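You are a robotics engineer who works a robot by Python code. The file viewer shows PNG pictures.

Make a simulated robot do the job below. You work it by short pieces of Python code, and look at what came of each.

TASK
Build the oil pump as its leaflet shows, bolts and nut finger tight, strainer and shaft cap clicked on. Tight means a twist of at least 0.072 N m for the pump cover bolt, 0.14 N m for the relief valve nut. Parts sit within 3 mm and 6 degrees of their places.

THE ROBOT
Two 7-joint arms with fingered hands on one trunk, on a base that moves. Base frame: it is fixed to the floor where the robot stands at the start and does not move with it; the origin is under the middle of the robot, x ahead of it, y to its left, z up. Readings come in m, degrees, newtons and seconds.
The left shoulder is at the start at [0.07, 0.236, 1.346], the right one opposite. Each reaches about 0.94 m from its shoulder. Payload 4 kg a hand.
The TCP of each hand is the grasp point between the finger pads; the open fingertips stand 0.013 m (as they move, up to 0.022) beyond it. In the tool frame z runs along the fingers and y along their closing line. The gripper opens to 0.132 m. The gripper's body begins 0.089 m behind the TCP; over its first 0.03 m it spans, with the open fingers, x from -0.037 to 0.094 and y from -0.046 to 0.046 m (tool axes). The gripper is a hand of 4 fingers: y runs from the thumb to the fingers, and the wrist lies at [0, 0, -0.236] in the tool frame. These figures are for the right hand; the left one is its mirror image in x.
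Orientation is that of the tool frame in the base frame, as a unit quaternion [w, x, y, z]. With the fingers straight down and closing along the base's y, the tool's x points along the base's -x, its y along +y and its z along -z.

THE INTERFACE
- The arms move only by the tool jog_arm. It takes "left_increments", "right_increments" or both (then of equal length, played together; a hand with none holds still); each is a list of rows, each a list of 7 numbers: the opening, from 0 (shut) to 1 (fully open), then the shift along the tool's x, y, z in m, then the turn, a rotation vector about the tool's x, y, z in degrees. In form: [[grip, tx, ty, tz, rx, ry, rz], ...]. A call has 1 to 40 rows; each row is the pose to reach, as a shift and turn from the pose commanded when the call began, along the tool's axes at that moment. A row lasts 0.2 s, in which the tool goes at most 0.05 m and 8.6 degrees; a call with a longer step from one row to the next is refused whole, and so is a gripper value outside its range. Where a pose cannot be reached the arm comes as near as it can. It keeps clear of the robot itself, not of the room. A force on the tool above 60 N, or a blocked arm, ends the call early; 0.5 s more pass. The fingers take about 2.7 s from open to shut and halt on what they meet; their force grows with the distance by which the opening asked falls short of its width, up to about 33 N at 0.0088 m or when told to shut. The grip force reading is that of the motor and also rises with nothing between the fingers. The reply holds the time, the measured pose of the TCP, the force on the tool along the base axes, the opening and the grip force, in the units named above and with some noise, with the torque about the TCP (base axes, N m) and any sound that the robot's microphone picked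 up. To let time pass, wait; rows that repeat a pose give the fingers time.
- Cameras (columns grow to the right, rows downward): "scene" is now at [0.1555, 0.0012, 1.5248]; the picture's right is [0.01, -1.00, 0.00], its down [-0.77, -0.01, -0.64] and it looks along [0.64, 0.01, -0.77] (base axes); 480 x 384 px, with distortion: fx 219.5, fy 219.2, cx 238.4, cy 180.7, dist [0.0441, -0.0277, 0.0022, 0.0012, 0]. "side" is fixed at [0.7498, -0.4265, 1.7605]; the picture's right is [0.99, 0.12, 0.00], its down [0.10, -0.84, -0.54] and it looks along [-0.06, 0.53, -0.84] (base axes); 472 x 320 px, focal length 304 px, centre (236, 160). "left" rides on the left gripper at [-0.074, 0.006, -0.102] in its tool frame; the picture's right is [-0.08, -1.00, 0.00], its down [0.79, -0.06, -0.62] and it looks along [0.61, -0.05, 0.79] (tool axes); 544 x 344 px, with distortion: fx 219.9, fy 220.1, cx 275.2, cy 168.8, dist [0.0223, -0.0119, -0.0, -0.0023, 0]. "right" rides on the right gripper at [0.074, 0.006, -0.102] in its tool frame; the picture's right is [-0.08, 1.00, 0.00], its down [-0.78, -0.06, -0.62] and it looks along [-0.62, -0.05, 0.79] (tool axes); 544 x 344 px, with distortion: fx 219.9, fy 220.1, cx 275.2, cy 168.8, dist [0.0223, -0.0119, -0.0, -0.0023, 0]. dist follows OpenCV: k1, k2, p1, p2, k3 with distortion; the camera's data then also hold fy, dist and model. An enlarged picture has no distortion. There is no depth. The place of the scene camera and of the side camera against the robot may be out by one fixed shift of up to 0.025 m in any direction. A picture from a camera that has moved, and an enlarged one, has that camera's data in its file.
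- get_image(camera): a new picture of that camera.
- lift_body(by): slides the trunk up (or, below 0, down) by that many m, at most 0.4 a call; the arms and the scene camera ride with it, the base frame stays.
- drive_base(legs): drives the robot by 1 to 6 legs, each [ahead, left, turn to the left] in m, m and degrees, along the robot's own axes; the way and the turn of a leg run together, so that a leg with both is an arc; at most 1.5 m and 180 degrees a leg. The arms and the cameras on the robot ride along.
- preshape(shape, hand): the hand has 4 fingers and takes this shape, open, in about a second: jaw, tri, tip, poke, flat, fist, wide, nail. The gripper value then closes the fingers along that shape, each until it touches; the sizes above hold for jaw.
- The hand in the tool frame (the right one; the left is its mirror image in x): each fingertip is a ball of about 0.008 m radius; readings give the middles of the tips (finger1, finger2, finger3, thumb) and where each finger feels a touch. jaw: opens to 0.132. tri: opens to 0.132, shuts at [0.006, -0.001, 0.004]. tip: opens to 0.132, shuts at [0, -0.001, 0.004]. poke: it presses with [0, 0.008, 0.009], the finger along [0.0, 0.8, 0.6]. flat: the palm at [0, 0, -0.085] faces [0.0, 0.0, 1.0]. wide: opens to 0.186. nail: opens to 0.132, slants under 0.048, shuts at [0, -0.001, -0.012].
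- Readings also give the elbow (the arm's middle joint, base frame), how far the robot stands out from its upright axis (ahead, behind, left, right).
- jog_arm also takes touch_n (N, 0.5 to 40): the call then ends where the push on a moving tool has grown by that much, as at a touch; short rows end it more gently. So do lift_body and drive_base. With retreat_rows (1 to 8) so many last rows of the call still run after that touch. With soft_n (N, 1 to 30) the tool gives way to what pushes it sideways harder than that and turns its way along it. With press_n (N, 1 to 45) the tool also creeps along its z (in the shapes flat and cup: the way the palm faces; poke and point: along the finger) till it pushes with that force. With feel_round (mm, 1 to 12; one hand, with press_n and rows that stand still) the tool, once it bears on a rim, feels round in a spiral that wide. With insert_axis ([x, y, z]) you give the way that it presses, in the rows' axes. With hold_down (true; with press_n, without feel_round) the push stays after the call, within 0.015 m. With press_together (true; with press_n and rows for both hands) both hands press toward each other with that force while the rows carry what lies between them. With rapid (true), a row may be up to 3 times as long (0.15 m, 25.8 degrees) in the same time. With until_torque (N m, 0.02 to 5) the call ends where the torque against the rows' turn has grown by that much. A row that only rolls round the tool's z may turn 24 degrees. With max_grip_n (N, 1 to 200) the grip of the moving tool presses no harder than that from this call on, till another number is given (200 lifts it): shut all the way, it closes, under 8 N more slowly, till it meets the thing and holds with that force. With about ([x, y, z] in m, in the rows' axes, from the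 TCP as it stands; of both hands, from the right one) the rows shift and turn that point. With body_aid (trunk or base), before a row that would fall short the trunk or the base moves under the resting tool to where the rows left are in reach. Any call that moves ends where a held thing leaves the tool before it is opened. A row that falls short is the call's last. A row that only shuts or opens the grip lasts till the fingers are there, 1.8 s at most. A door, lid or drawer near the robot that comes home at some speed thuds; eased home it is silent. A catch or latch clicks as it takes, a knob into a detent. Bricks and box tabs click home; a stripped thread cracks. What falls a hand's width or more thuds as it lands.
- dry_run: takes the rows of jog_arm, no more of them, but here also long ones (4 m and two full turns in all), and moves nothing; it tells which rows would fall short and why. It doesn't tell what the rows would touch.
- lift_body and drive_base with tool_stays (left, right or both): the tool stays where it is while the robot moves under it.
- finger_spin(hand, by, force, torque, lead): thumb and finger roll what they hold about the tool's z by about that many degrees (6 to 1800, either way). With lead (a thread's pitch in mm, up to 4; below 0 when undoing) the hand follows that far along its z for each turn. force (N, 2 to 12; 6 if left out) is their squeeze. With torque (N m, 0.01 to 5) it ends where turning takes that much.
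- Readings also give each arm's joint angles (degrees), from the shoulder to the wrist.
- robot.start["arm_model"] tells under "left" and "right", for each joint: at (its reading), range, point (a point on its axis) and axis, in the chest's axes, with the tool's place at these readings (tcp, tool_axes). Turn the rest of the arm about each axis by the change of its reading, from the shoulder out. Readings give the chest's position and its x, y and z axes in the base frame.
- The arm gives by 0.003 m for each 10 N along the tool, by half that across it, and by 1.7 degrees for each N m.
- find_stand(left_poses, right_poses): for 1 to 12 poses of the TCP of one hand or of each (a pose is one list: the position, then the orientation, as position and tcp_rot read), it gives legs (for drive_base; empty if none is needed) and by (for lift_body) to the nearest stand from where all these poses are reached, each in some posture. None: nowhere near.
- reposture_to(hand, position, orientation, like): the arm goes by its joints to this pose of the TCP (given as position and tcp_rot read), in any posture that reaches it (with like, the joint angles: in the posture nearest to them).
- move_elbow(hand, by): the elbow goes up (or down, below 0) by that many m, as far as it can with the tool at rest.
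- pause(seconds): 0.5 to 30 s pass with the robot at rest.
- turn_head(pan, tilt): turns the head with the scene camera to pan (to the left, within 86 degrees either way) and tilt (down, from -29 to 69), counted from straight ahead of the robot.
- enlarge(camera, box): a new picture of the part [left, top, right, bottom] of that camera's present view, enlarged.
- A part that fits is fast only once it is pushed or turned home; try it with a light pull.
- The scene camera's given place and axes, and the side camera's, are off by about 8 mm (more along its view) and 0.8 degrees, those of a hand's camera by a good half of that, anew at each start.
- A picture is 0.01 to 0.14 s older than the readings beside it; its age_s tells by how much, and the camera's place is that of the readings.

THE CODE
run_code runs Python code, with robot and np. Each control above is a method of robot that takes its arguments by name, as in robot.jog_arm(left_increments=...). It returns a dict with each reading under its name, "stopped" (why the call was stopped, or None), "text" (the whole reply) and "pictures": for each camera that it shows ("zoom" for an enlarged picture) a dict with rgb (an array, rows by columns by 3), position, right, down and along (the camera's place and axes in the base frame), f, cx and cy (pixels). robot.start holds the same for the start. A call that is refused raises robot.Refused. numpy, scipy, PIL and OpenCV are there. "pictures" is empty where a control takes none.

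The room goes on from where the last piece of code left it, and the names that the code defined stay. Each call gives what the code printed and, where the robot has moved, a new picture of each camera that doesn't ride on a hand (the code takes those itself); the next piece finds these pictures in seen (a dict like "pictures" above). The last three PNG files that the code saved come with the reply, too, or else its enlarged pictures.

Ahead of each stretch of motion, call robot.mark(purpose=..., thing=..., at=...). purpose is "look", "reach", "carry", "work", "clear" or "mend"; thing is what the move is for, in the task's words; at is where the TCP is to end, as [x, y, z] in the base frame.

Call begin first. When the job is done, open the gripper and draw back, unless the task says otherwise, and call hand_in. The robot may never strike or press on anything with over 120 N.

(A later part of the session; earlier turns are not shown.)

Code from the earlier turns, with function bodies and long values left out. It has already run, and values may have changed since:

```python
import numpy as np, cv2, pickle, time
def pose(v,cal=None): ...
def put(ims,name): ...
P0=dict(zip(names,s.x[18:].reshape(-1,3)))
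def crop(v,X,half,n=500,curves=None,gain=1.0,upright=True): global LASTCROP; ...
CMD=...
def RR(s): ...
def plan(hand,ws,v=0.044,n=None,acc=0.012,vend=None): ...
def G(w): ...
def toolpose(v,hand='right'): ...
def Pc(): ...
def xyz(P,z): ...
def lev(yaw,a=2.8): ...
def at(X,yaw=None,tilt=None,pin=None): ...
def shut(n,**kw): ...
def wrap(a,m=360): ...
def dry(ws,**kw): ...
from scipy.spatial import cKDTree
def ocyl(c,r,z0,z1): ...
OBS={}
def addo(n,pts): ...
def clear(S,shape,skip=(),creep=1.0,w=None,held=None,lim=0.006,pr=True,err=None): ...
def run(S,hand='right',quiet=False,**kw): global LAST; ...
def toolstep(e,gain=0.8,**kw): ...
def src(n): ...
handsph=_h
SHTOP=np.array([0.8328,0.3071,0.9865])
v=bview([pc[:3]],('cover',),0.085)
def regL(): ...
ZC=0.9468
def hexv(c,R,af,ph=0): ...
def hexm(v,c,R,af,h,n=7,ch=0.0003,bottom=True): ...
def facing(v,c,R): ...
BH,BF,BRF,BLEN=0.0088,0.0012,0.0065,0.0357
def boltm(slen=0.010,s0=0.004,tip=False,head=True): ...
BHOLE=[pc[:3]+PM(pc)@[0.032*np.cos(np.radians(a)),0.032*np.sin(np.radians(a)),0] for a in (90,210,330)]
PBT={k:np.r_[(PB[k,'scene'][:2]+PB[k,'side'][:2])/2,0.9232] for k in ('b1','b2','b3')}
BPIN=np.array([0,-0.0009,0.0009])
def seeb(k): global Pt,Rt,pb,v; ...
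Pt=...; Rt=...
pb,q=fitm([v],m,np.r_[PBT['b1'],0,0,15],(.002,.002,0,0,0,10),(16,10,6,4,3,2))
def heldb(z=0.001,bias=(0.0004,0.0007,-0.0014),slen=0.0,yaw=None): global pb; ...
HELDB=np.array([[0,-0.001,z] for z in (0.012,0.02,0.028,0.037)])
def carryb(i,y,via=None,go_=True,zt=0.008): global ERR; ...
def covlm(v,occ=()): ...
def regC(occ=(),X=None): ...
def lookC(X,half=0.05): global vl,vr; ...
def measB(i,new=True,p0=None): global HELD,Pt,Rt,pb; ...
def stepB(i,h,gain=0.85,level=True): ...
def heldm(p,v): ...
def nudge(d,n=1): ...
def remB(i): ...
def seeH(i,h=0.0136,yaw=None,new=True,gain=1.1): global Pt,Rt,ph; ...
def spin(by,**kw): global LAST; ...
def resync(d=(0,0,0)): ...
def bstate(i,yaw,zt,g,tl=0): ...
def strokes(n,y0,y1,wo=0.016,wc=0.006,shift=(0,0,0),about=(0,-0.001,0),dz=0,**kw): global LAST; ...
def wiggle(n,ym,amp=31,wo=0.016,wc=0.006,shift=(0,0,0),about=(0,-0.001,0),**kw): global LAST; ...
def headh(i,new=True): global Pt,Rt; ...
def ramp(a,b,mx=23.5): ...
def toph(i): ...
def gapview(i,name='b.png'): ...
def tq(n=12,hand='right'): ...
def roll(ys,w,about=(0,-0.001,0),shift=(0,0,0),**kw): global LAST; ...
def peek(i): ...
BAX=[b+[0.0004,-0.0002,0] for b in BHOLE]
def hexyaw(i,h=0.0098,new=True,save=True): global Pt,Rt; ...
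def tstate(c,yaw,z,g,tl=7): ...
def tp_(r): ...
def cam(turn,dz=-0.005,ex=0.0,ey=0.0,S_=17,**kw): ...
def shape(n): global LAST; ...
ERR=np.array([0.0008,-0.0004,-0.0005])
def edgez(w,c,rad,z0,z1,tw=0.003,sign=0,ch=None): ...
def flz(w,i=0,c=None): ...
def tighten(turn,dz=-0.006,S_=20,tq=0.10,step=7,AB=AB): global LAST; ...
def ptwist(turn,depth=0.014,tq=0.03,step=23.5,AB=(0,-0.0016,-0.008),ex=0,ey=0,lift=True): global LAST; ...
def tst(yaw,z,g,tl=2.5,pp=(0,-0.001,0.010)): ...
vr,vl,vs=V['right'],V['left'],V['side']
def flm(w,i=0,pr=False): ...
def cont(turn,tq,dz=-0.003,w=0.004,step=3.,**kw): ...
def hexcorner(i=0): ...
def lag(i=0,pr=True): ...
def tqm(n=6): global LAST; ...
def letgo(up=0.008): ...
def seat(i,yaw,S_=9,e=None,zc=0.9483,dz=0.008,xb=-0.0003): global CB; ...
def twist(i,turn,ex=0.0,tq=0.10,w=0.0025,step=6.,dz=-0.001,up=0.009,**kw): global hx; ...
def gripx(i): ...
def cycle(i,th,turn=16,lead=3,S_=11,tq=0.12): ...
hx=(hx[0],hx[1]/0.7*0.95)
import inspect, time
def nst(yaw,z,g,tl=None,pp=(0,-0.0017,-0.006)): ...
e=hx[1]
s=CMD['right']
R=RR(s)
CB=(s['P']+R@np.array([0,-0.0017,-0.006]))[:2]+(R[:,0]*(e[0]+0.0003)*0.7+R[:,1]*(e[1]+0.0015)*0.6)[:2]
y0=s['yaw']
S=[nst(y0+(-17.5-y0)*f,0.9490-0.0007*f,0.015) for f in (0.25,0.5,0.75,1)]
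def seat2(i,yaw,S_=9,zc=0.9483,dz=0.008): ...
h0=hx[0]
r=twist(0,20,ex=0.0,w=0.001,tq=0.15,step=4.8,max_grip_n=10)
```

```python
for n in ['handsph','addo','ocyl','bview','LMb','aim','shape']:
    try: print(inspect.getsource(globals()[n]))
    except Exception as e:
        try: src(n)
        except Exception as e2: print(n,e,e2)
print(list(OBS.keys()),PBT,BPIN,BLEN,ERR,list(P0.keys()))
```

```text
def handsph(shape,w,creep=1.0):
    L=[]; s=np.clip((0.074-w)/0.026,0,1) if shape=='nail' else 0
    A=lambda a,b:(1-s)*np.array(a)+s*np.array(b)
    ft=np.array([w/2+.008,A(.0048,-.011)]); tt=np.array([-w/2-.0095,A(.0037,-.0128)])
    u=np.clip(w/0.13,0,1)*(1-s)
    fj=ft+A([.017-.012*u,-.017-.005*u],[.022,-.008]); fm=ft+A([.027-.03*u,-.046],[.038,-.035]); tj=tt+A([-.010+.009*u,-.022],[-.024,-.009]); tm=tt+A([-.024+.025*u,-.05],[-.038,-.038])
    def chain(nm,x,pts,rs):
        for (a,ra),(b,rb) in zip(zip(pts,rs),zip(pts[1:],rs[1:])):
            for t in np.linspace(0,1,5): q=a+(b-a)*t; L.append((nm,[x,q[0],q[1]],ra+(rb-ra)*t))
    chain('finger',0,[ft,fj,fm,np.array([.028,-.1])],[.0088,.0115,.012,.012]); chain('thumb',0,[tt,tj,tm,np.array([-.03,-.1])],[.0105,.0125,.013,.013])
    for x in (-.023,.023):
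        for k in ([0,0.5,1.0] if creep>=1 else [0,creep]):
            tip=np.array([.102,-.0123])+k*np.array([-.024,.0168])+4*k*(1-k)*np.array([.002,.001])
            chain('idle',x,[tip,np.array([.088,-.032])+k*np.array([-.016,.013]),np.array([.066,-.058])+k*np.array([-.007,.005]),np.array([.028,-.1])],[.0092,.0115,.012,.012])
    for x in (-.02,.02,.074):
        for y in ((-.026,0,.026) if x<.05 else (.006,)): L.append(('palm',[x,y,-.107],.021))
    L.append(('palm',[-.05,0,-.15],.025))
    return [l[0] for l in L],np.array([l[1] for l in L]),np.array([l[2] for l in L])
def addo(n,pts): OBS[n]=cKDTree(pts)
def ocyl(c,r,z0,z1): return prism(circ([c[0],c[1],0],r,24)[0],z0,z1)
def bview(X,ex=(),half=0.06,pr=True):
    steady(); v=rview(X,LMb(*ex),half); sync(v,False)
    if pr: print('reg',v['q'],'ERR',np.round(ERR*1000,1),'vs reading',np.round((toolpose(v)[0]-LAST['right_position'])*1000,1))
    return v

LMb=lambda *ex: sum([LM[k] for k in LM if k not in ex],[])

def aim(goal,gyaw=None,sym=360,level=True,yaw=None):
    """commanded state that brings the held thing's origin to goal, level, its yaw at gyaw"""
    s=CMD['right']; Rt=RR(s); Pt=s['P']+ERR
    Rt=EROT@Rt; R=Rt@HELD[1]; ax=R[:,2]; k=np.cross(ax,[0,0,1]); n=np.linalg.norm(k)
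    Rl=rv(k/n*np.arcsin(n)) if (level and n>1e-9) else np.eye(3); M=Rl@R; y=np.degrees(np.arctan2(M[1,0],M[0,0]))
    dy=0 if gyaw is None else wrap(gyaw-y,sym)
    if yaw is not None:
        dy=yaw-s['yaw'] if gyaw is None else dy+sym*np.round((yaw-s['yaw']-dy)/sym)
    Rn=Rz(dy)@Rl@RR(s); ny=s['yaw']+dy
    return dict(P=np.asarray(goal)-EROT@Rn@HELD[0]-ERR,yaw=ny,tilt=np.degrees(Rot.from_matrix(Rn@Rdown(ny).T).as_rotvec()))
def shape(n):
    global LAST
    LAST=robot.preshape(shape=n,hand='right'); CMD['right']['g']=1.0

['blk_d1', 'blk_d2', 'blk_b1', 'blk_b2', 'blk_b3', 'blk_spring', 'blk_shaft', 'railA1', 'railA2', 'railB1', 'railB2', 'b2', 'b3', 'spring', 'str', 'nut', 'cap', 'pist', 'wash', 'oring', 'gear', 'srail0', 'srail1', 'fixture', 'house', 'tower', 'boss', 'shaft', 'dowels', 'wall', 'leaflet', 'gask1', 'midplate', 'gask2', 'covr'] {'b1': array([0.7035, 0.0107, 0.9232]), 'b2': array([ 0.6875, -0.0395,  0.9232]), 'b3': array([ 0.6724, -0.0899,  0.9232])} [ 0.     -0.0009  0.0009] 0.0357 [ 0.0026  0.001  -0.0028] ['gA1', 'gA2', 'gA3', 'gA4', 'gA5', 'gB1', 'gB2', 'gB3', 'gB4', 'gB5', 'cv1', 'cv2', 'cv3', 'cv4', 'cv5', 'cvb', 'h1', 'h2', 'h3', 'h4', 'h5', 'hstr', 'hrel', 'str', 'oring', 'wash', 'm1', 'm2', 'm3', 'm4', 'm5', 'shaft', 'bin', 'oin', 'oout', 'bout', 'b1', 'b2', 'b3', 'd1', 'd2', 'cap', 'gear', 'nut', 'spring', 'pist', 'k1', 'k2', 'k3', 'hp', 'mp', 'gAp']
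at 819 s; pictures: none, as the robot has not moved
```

```python
addo('bA',ocyl(BAX[0],0.0065,ZC,ZC+0.0098))
robot.mark(purpose='clear',thing='pump cover bolt 1',at=[0.855,0.295,1.02])
P=Pc(); S=plan('right',[dict(P=xyz(P,0.995),b=0.02),dict(P=np.array([0.858,0.295,1.02]),yaw=-24,tilt=lev(-24))],v=0.04,acc=0.012)
ERR=np.array([0.002,0.001,-0.002]); clear(S,'nail',creep=0.5,skip=('bA','covr'))
r=run(S,quiet=True); shape('tip')
ERR=np.array([0.0,0.0007,-0.001]); y=-15; t=lev(y); Pg=at(PBT['b2'],y,t,BPIN)
S=dry([dict(P=xyz(Pg,1.0)+[0.03,0.06,0],yaw=y,tilt=t,g=G(0.026),b=0.08),dict(P=Pg+[0,0,0.05],b=0.03,g=G(0.024)),dict(P=Pg+[0,0,0.016])],v=0.044,acc=0.012)
clear(S+[dict(S[-1],P=Pg)],'tip',creep=0,skip=('b2',),lim=0.012); print(clear([dict(S[-1],P=Pg)],'tip',creep=1,w=0.008,skip=('b2',),lim=0.012,pr=False))
```

```text
clearance: all over 6 mm | rows 6
13 every row is in reach
clearance: blk_b2/thumb 9.5 @14.0, b3/thumb 9.9 @14.0 | rows 14
{('blk_b2', 'finger'): (np.float64(0.00896009087808577), 0), ('blk_b2', 'thumb'): (np.float64(0.006953205481095402), 0), ('nut', 'idle'): (np.float64(0.005673771676628794), 0)}
at 822 s; pictures: scene, side
```

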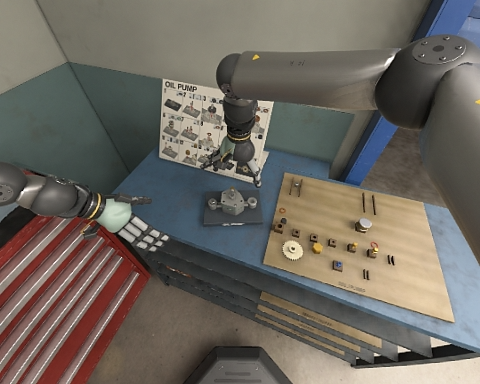

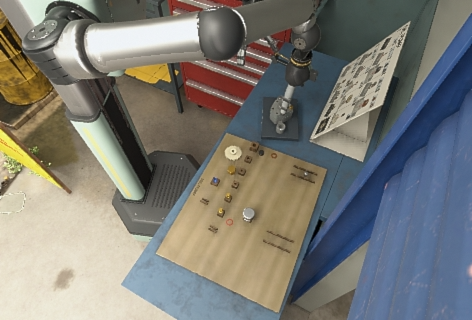

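```python
robot.mark(purpose='reach',thing='pump cover bolt 2',at=[float(x) for x in Pg])
r=run(S); e=seeb('b2')
```

```text
t825.6 right pos [ 0.6863 -0.0382  0.9389] d [-1.5  1.2 -2.2] yaw -15.0 tilt [ 2.8 -1.1] F [-0.2, 0.3, 0.4] T [0.04, 0.0, 0.01] w 0.0242 gf 0.1 q [ 105   62 -124  116  -65   -2   66]  
   | right joints allow a turn about the tool's z of: [100.0, -240.0]
reg [(0.49, 0.43)] ERR [-0.8  1.7 -3.3] vs reading [ 0.7  0.5 -1.1]
found [ 0.6871 -0.0393  0.9246  0.      0.     14.9906] [(0.71, 0.2)]
head top in tool [-0.43 -2.21 13.11] hex vs pinch -0.0
at 826 s; pictures: scene, side, a.png
```

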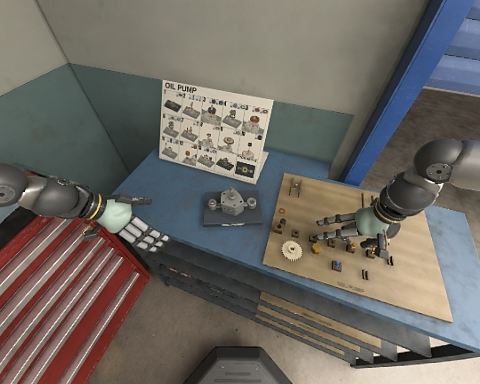

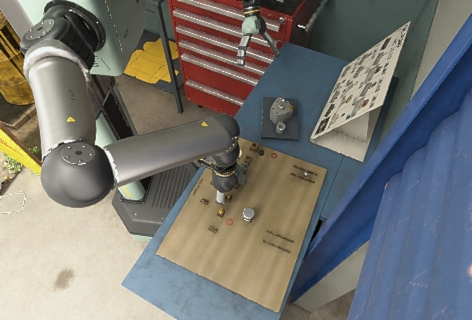

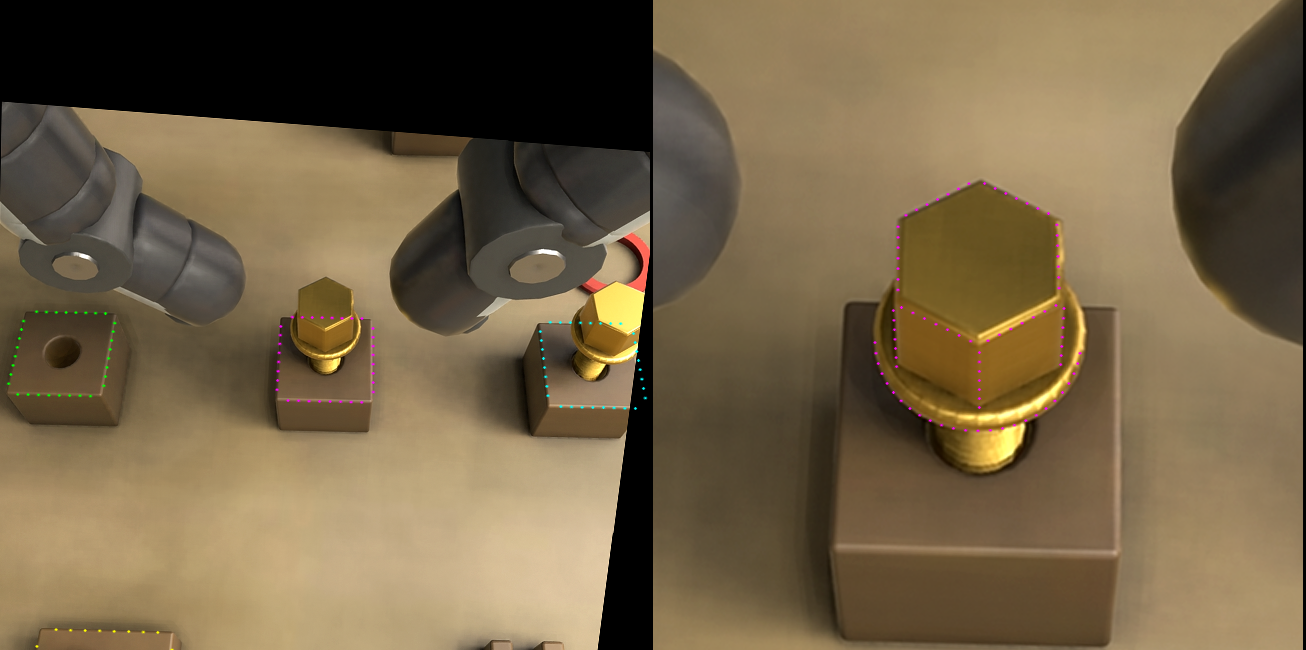

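```python
def seeb2(k,z=0.9234):
    e=seeb(k); C=pose(v)[0]; X=C+(pb[:3]-C)*(z-C[2])/(pb[2]-C[2]); e=(X-Pt)@Rt; print('at known height',np.round(e*1000,2)); return e
C=pose(v)[0]; X=C+(pb[:3]-C)*(0.9234-C[2])/(pb[2]-C[2]); e=(X-Pt)@Rt; print(e*1000)
r=toolstep(e-BPIN); e=seeb2('b2')
```

```text
[-1.1689 -2.279  14.3367]
reg [(0.5, 0.25)] ERR [ 1.3  1.1 -1.4] vs reading [ 0.9  0.2 -0.7]
found [ 0.687  -0.0394  0.9247  0.      0.     14.8725] [(0.7, 0.41)]
head top in tool [ 2.68 -1.2   1.54] hex vs pinch -0.1
at known height [ 1.85 -1.27  2.83]
at 827 s; pictures: scene, side, a.png
```

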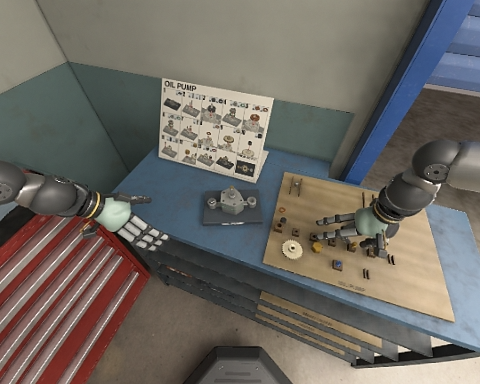

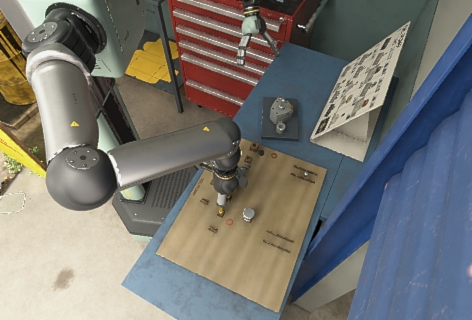

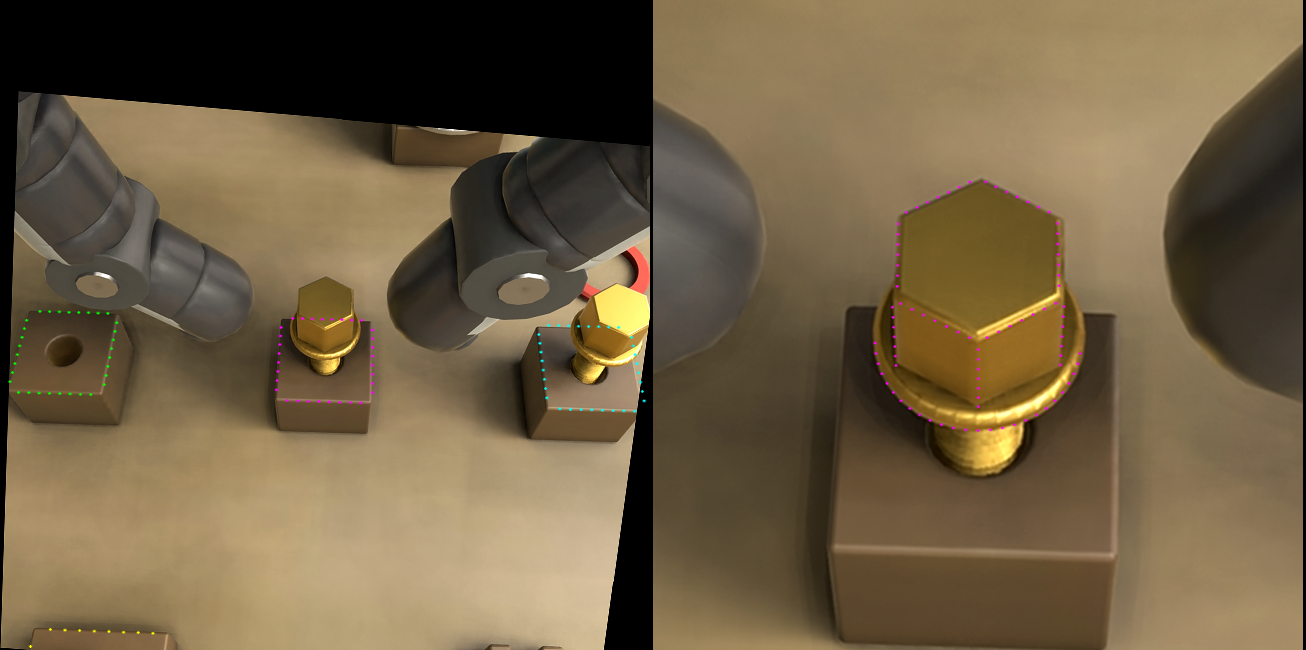

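```python
d=RR(CMD['right'])@np.array([0.0019,-0.0003,0.0015]); r=nudge(d,2); e=seeb2('b2')
if abs(e[0])<0.0009 and abs(e[1]+0.0009)<0.001 and -0.0005<e[2]<0.002:
    r=shut(8); e=seeb2('b2')
```

```text
reg [(0.34, 0.28)] ERR [ 0.2  1.9 -1.4] vs reading [ 0.3  0.2 -0.7]
found [ 0.6869 -0.0395  0.9247  0.      0.     15.5118] [(0.64, 0.33)]
head top in tool [-0.49 -1.53 -0.08] hex vs pinch 0.5
at known height [-1.38 -1.61  1.24]
at 828 s; pictures: scene, side, a.png
```

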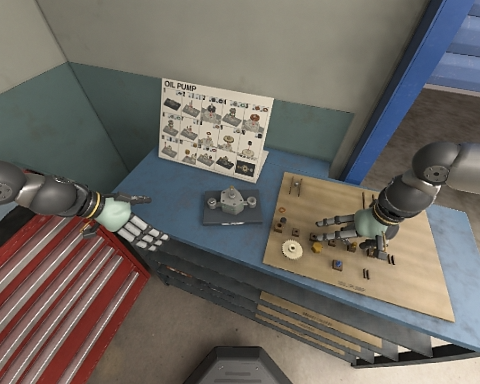

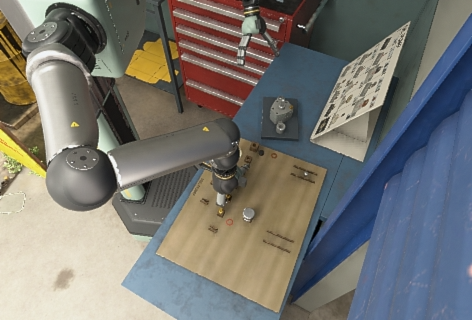

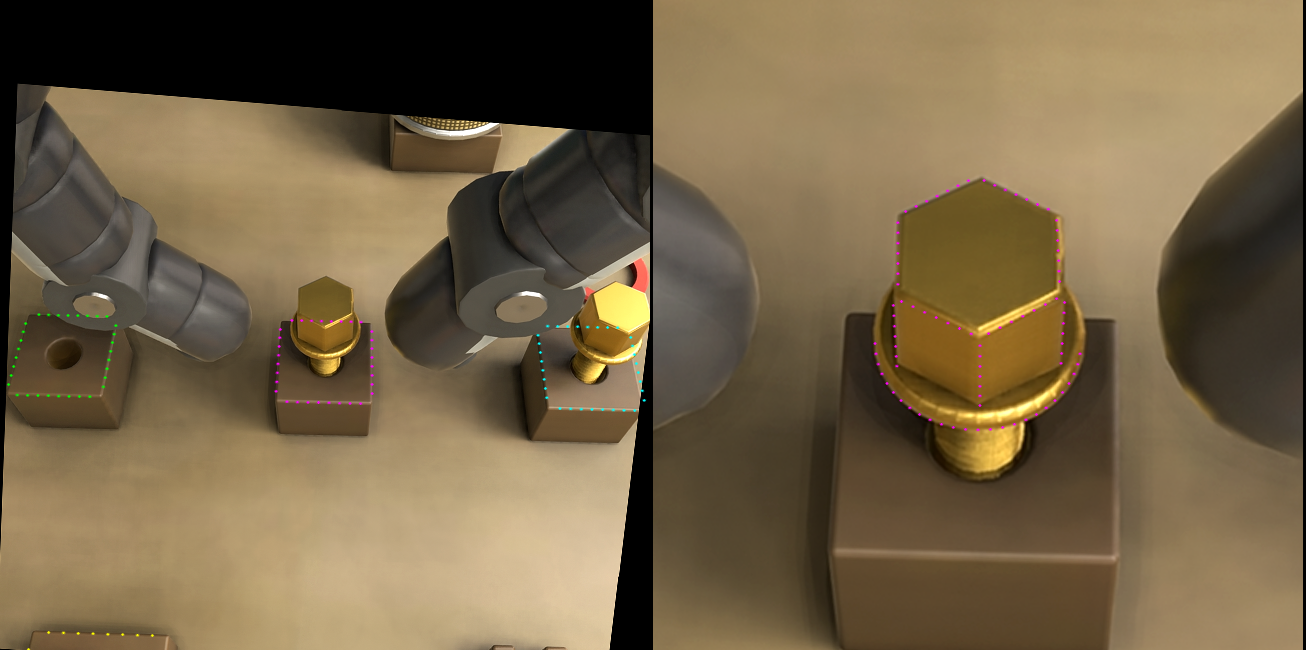

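```python
r=shut(8); e=seeb2('b2')
```

```text
t828.9 right pos [ 0.6857 -0.0373  0.9254] d [-1.   2.5 -0.8] yaw -15.0 tilt [ 2.8 -1.1] F [-0.2, 0.4, -1.0] T [0.02, 0.01, 0.0] w 0.0078 gf 8.2 q [ 103   63 -123  116  -65   -3   66]  
   | left_mean force: [0.13, 0.25, -0.11]
   | right_mean force: [-0.08, 0.18, 0.02]
   | right_touch: [-, [0.0, 0.0041, 0.0054], -, [-0.0002, -0.0057, 0.0045]]
   | right joints allow a turn about the tool's z of: [110.0, -240.0]
[[  0.5  10.1   4.6]
 [  0.5 -12.9   3.1]]
reg [(0.41, 0.22)] ERR [ 0.3  2.2 -1.8] vs reading [ 1.2 -0.3 -1.1]
found [ 0.6882 -0.039   0.9234  0.      3.     14.5557] [(0.34, 0.26)]
head top in tool [-1.53 -1.04  0.87] hex vs pinch -0.4
at known height [-1.54 -1.04  0.88]
at 829 s; pictures: scene, side, a.png
```

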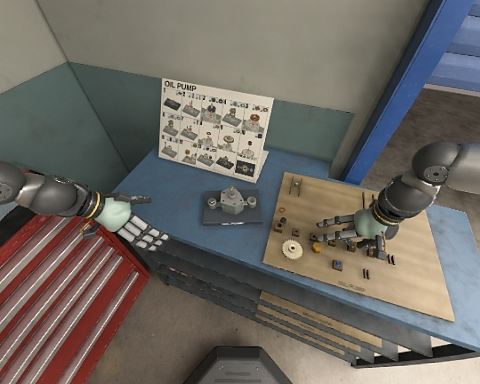

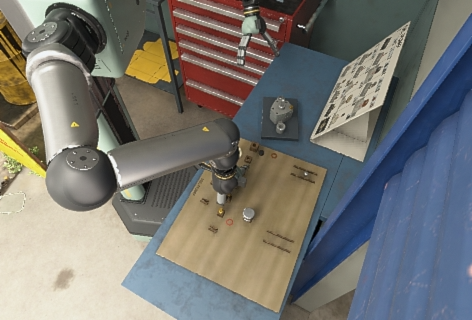

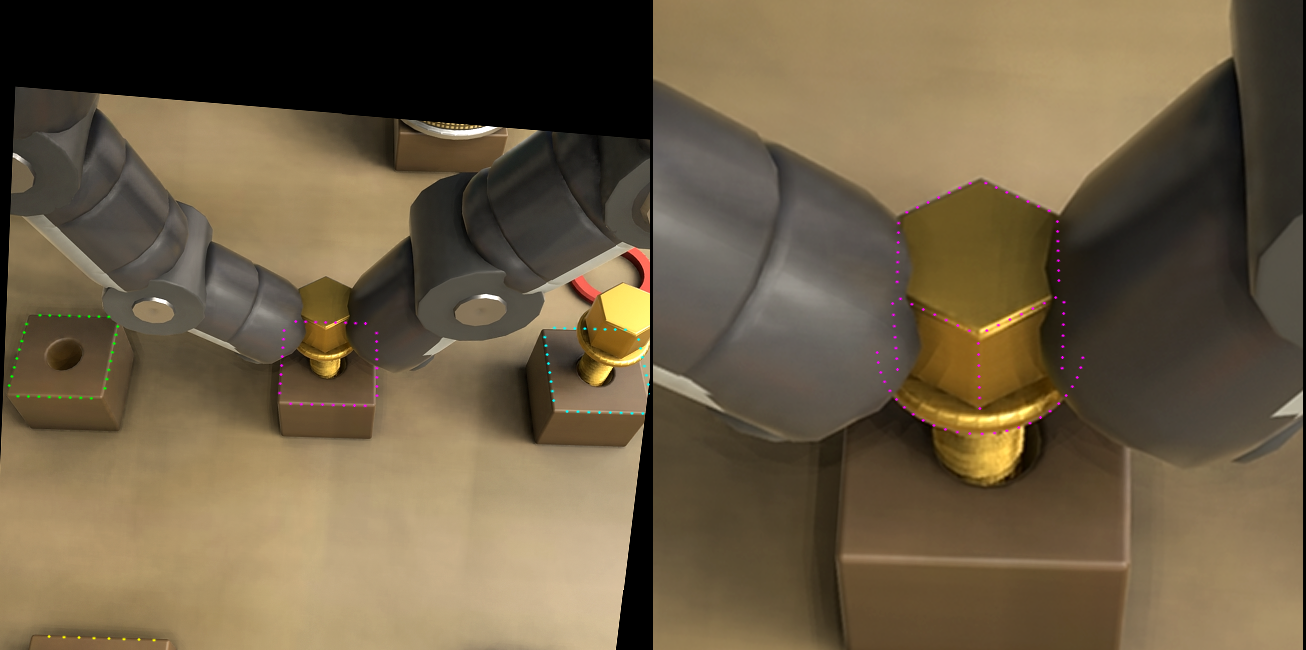

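```python
del OBS['b2']
S=carryb(1,-58); o=clear(S,'tip',creep=1,w=0.008,held=HELDB,lim=0.012,pr=False)
bad=[k for k,(d,i) in o.items() if d<0.004 and not (k[1]=='held' and k[0] in('blk_b2','covr'))]; print(bad)
if not bad:
    robot.mark(purpose='carry',thing='pump cover bolt 2',at=[0.8152,0.3345,0.962])
    r=run(S); HIDE=False; tip=measB(1)
```

```text
17 every row is in reach
clearance: blk_b2/held 0.7 @1.8, nut/idle 7.8 @0.2, covr/held 7.8 @17.0, blk_b2/thumb 9.0 @0.2, blk_b2/finger 10.6 @0.2 | rows 17
[]
t833.3 right pos [0.8159 0.3364 0.9903] d [ 0.9  1.  -2.5] yaw -58.2 tilt [ 1.4 -2.9] F [0.0, 0.0, -1.1] T [0.02, -0.02, 0.0] w 0.0081 gf 8.1 q [ 101   -1 -113   75  -68   14  135]  
   | right_touch: [-, [-0.0009, 0.0048, 0.0045], -, [0.0006, -0.0058, 0.0038]]
   | right joints allow a turn about the tool's z of: [40.0, -330.0]
reg [(0.3, 0.59)] [(0.58, 0.3)] ERR [ 4.   0.1 -3.2] vs reading [ 3.  -0.9 -0.7]
found [ 0.8191  0.3336  0.988   0.1869 -0.3437 35.0446  0.0359] [(0.67, 0.23), (0.48, 0.32)]
top in tool [-1.69 -0.97  1.54] tip - hole [ 4.14 -0.87  5.29] tilt [ 0.19 -0.34]
at 833 s; pictures: scene, side, a.png
```

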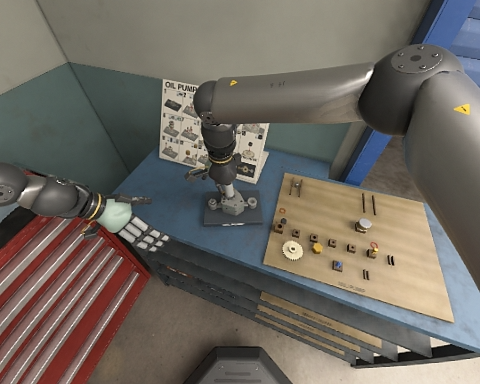

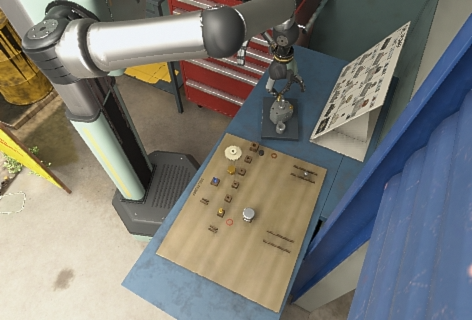

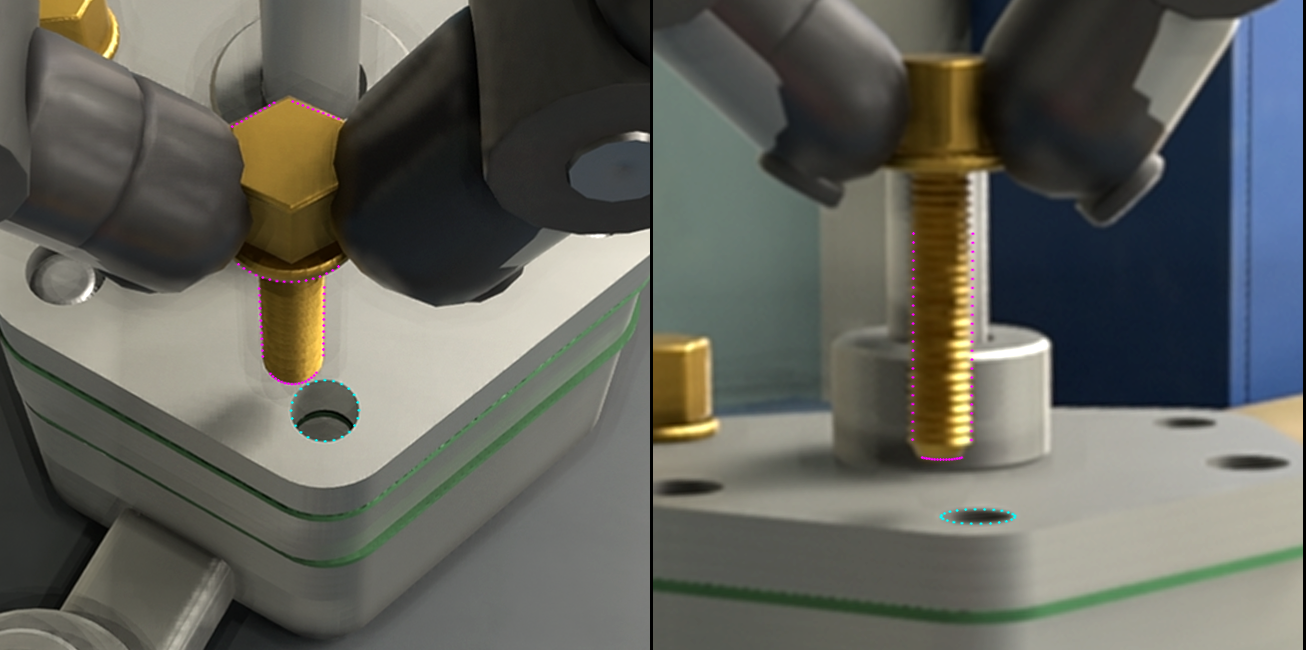

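```python
r=stepB(1,0.002,gain=0.9,level=False); tip=remB(1)
```

```text
reg [(0.28, 0.37)] [(0.55, 0.27)] ERR [ 3.6 -0.3 -1.5] vs reading [ 3.3  0.2 -1.1]
found [ 0.8152  0.3341  0.9864  0.249  -0.4864 32.3267  0.0358] [(0.84, 0.14), (0.56, 0.41)]
top in tool [-1.65 -1.03  1.58] tip - hole [ 0.32 -0.29  3.71] tilt [ 0.25 -0.49]
at 835 s; pictures: scene, side, a.png
```

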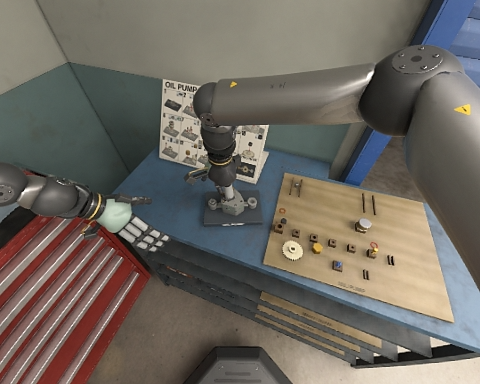

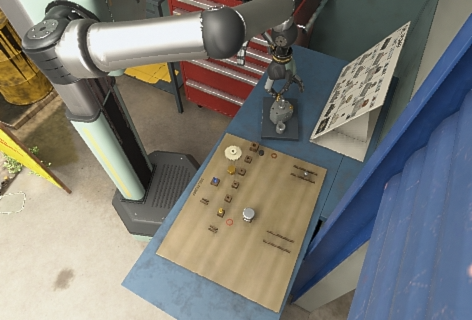

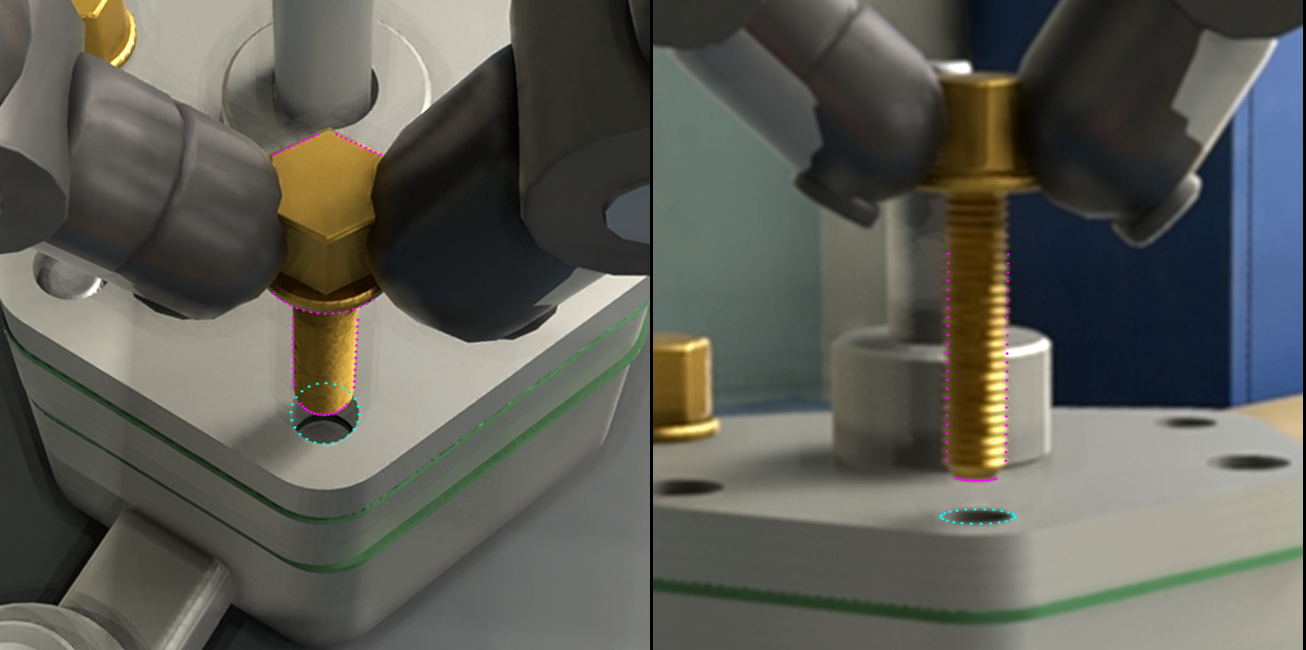

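```python
s=CMD['right']; S=[dict(s,P=s['P']+np.array([-0.0002,0.0002,0])*min(1,f*2)+[0,0,-0.008*f]) for f in (0.25,0.5,0.75,1)]
r=run(S,touch_n=2.5); tip=remB(1)
```

```text
t836.0 right pos [0.8109 0.3367 0.9803] d [-0.4  0.2 -1.2] yaw -58.2 tilt [ 1.4 -2.9] F [0.1, 0.1, 0.7] T [0.01, 0.05, -0.03] w 0.0056 gf 7.3 q [ 100   -1 -113   75  -68   13  135]  
   | right_touch: [-, [0.0012, 0.0041, 0.0055], -, [0.0002, -0.0063, 0.0017]]
   | right joints allow a turn about the tool's z of: [40.0, -330.0]
reg [(0.33, 0.48)] [(0.59, 0.37)] ERR [ 3.2 -0.8 -2.2] vs reading [ 3.6 -1.  -1. ]
found [ 0.8159  0.3305  0.972  -1.2816 -1.893  35.6458  0.0362] [(0.42, 0.26), (0.55, 0.12)]
top in tool [-5.08 -1.88  7.26] tip - hole [  1.94  -4.85 -10.93] tilt [-1.28 -1.89]
at 836 s; pictures: scene, side, a.png
```

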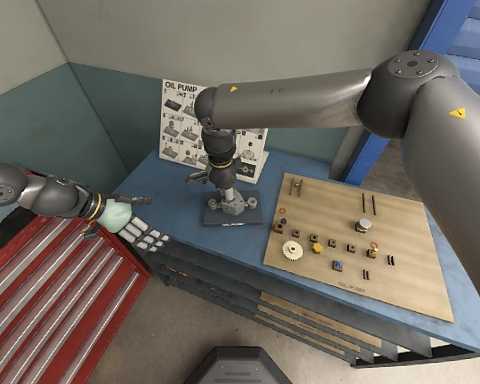

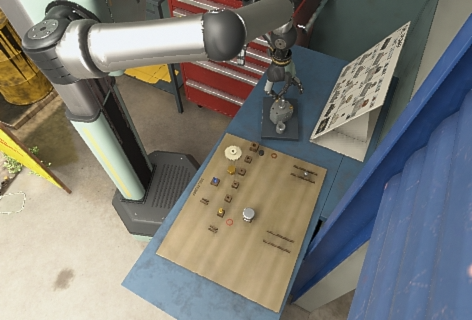

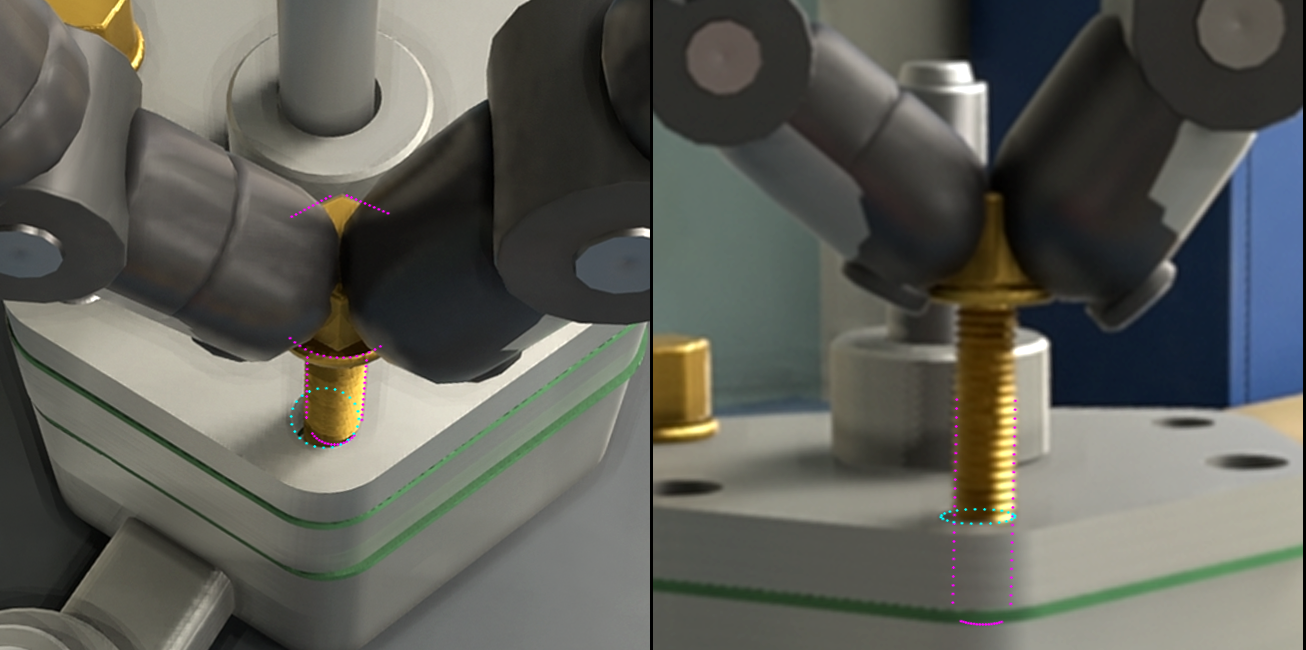

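```python
s=CMD['right']; d=np.array([0.0007,0.00035,0]); dz=0.9642-s['P'][2]
S=[dict(s,P=s['P']+d+[0,0,dz*f],g=G(g)) for f,g in ((0.15,0.006),(0.35,0.006),(0.55,0.0155),(0.75,0.0155),(0.9,0.0155),(1,0.0155),(1,0.0155))]
r=run(S,touch_n=4)
def peek2(i,h=0.0136):
    global hx
    lookC(BHOLE[i]+[0,0,0.012],0.045); regC(); X=BHOLE[i]+[0,0,0.008]; Pt,Rt=toolpose(vr)
    e=(BAX[i]+[0,0,h]-Pt)@Rt; print('top in tool',np.round(e*1000,2),'flange',flm(vl,i)); put([crop(vr,X,0.022,600,gain=1.3),crop(vl,X,0.022,600,gain=1.5)],'a.png'); return e
e=peek2(1)
```

```text
t837.6 right pos [0.8129 0.3378 0.9644] d [0.9 0.9 0.2] yaw -58.2 tilt [ 1.4 -2.9] F [-0.8, 0.7, 1.1] T [-0.01, -0.03, 0.0] w 0.0159 gf 0.0 q [  98   -1 -114   74  -67   12  135]  
   | right joints allow a turn about the tool's z of: [40.0, -330.0]
reg [(0.29, 0.54)] [(0.42, 0.34)] ERR [ 3.8 -0.7 -1.4] vs reading [ 2.9 -1.6 -1.6]
top in tool [-1.42 -1.25  2.31] flange [ 4.46  4.49  4.48 -0.12  4.6  -0.08 12.72]
at 838 s; pictures: scene, side, a.png
```

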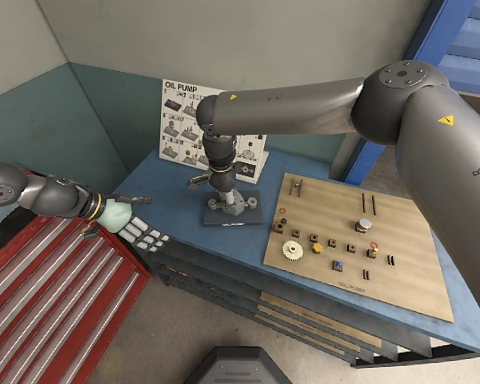

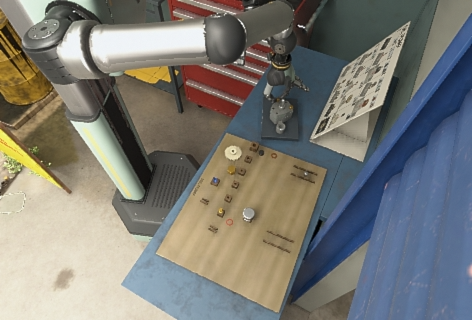

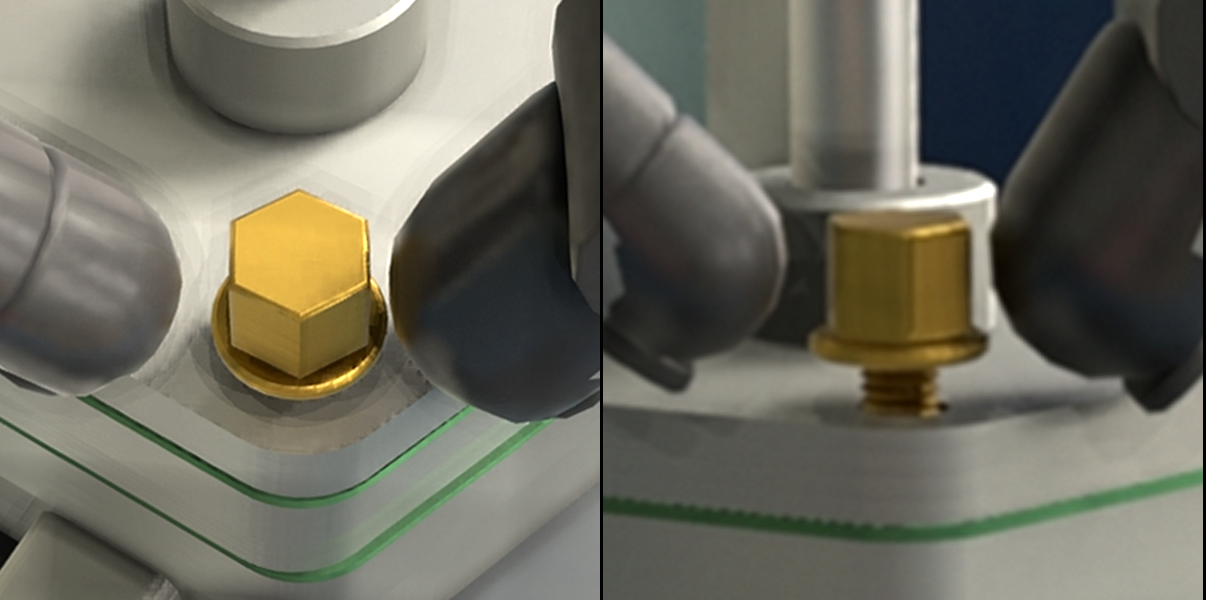

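```python
s=CMD['right']
for sh,w,z in (('tip',0.0155,0.0150),('nail',0.0145,0.002)):
  for i,ym in ((1,-58),(2,62)):
    out=[]
    for d in (-60,-52,-45,-40,-31,31,40,45,52,60):
        st=dict(P=BAX[i]+[0,0,z],yaw=ym+d,tilt=np.zeros(3),g=G(w))
        o=clear([st],sh,creep=1,lim=0.02,pr=False,err=np.zeros(3),skip=('midplate','gask2','gask1','dowels','covr','house'))
        T=cKDTree(ocyl(SHTOP,0.011,ZC,0.9588)); nm,X,r_=handsph(sh,w,1); X=st['P']+X@RR(st).T; db=(T.query(X)[0]-r_).min()
        k=min(o,key=lambda k:o[k][0]) if o else None; out.append('%d:%s %.1f boss %.1f'%(d,'/'.join(k) if k else '',o[k][0]*1000 if k else 20,db*1000))
    print(sh,i,' | '.join(out))
```

```text
tip 1 -60:shaft/finger -0.1 boss -2.0 | -52:shaft/finger 3.9 boss 0.5 | -45:shaft/finger 7.3 boss 2.8 | -40:shaft/finger 9.5 boss 4.5 | -31:bA/idle 12.7 boss 7.5 | 31:shaft/thumb 11.4 boss 6.3 | 40:shaft/thumb 7.7 boss 3.6 | 45:shaft/thumb 5.4 boss 2.1 | 52:shaft/thumb 2.2 boss 0.1 | 60:shaft/thumb -1.5 boss -2.2
tip 2 -60:shaft/finger -0.7 boss -2.4 | -52:shaft/finger 3.4 boss 0.1 | -45:shaft/finger 6.7 boss 2.4 | -40:shaft/finger 9.0 boss 4.1 | -31:shaft/finger 12.6 boss 7.1 | 31:shaft/thumb 11.6 boss 5.9 | 40:shaft/thumb 8.0 boss 3.2 | 45:shaft/thumb 5.7 boss 1.7 | 52:shaft/thumb 2.6 boss -0.3 | 60:shaft/thumb -1.1 boss -2.5
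nail 1 -60:shaft/finger 0.6 boss -2.9 | -52:shaft/finger 4.6 boss 0.1 | -45:bA/idle 5.4 boss 2.9 | -40:bA/idle 5.2 boss 4.6 | -31:bA/idle 8.3 boss 7.8 | 31:shaft/thumb 11.9 boss 6.5 | 40:shaft/thumb 8.6 boss 3.8 | 45:shaft/thumb 6.6 boss 2.0 | 52:shaft/thumb 3.5 boss -0.5 | 60:shaft/thumb -0.4 boss -3.1
nail 2 -60:shaft/finger 0.1 boss -3.1 | -52:shaft/finger 4.1 boss -0.2 | -45:shaft/finger 7.2 boss 2.4 | -40:shaft/finger 9.5 boss 4.2 | -31:shaft/finger 12.8 boss 7.4 | 31:shaft/thumb 12.1 boss 6.1 | 40:bA/thumb 8.7 boss 3.5 | 45:bA/thumb 6.7 boss 1.7 | 52:shaft/thumb 3.9 boss -0.8 | 60:shaft/thumb -0.0 boss -3.4
at 838 s; pictures: none, as the robot has not moved
```

```python
robot.mark(purpose='work',thing='pump cover bolt 2',at=[0.8156,0.3343,0.962])
R=RR(CMD['right']); sh=R@np.array([-0.0012,-0.0003,0.0009])
r=strokes(1,CMD['right']['yaw'],-89,0.0155,0.0065,shift=sh,max_grip_n=8)
if not r['stopped']:
    r=strokes(4,-28,-89,0.0155,0.0065)
e=peek2(1,0.0128)
```

```text
t839.5 right pos [0.8143 0.3356 0.9611] d [ 1.8  0.4 -2.2] yaw -89.1 tilt [ 1.5 -2.7] F [-0.2, 0.2, 2.5] T [-0.04, 0.02, 0.0] w 0.0142 gf 0.0 q [  95    0 -108   72  -72    8  162]  
   | right_touch: [-, [0.0008, 0.0124, 0.0142], -, -]
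   | right joints allow a turn about the tool's z of: [10.0, -360.0]
t849.9 right pos [0.8126 0.335  0.9614] d [ 0.1 -0.2 -1.9] yaw -89.2 tilt [ 1.5 -2.6] F [0.7, 0.0, 0.2] T [-0.01, 0.05, -0.03] w 0.0158 gf 0.1 q [  95    0 -108   72  -72    8  163]  
   | right joints allow a turn about the tool's z of: [10.0, -360.0]
reg [(0.32, 0.41)] [(0.43, 0.38)] ERR [ 2.7 -0.5 -3.6] vs reading [ 2.7 -0.4 -1.7]
top in tool [-0.31  0.31  0.07] flange [ 4.    3.91  3.95 -0.48  4.43 -0.42 12.68]
at 851 s; pictures: scene, side, a.png
```

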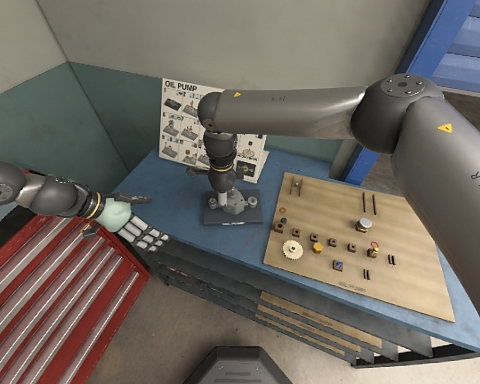

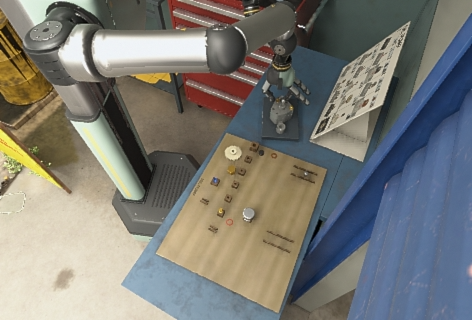

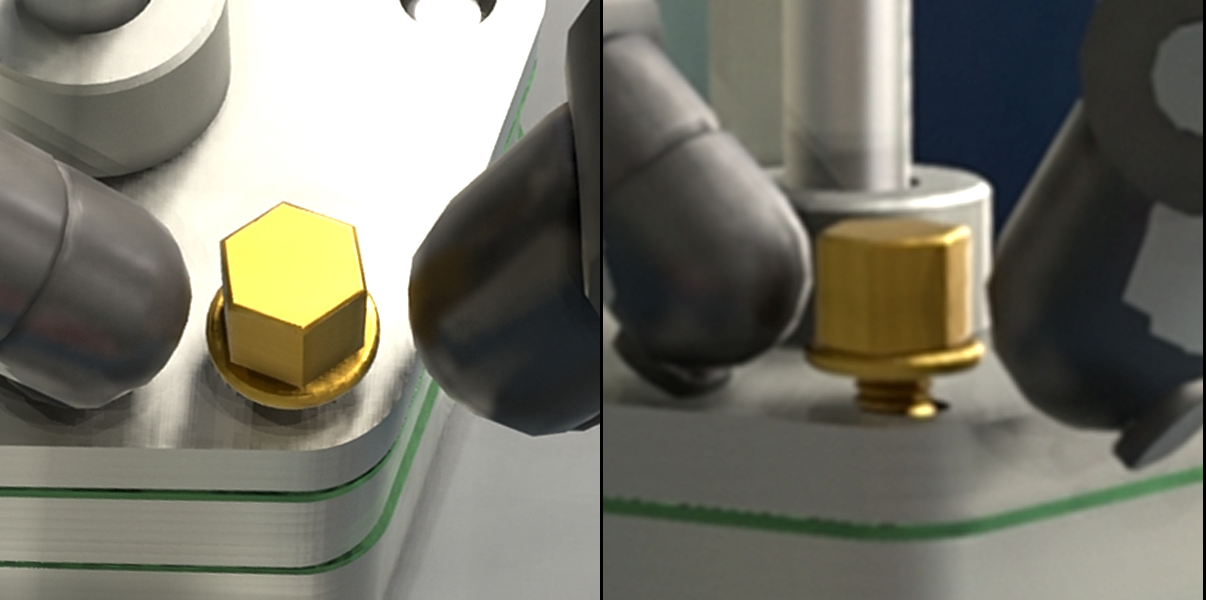

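```python
R=RR(CMD['right'])
r=strokes(5,-28,-89,0.0155,0.0065,shift=R@np.array([0,0.0005,0])+[0,0,0.0003])
if not r['stopped']:
    e=peek2(1,0.012); r=strokes(5,-28,-89,0.0155,0.0065)
e=peek2(1,0.0112)
```

```text
Traceback (most recent call last):
  File "code417", line 2, in <module>
    r=strokes(5,-28,-89,0.0155,0.0065,shift=R@np.array([0,0.0005,0])+[0,0,0.0003])
  File "code341", line 13, in strokes
    r=robot.jog_arm(right_increments=rows,about=list(about),**kw); LAST=r
Refused: the rows must be a list of 1 to 40 entries
at 851 s; pictures: none, as the robot has not moved
```

```python
R=RR(CMD['right'])
r=strokes(4,-28,-89,0.0155,0.0065,shift=R@np.array([0,0.0005,0])+[0,0,0.0003])
if not r['stopped']:
    e=peek2(1,0.0122); r=strokes(5,-28,-89,0.0155,0.0065)
e=peek2(1,0.0114)
```

```text
t861.8 right pos [0.813  0.3346 0.9614] d [-0.  -0.6 -2.2] yaw -88.9 tilt [ 1.3 -2.6] F [0.4, -0.4, 0.7] T [0.01, -0.03, -0.01] w 0.0153 gf 0.0 q [  94    0 -108   72  -72    8  162]  
   | right joints allow a turn about the tool's z of: [10.0, -360.0]
reg [(0.34, 0.36)] [(0.4, 0.48)] ERR [ 2.1 -0.7 -3.5] vs reading [ 2.2 -0.1 -1.3]
top in tool [-0.13  0.36  1.08] flange [ 3.44  3.42  3.43 -0.46  3.89 -0.22 12.6 ]
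t874.8 right pos [0.8125 0.336  0.9615] d [-0.5  0.8 -2.1] yaw -89.2 tilt [ 1.4 -2.5] F [-0.6, 0.4, -0.1] T [0.02, -0.02, 0.03] w 0.0136 gf 0.1 q [  95    0 -107   72  -73    8  162]  
   | right joints allow a turn about the tool's z of: [10.0, -360.0]
reg [(0.33, 0.44)] [(0.35, 0.32)] ERR [ 1.9  1.3 -3.2] vs reading [ 2.4  0.5 -1.1]
top in tool [-2.25  0.49  2.14] flange [ 2.95  2.86  2.91 -0.38  3.29 -0.28 12.48]
at 875 s; pictures: scene, side, a.png
```

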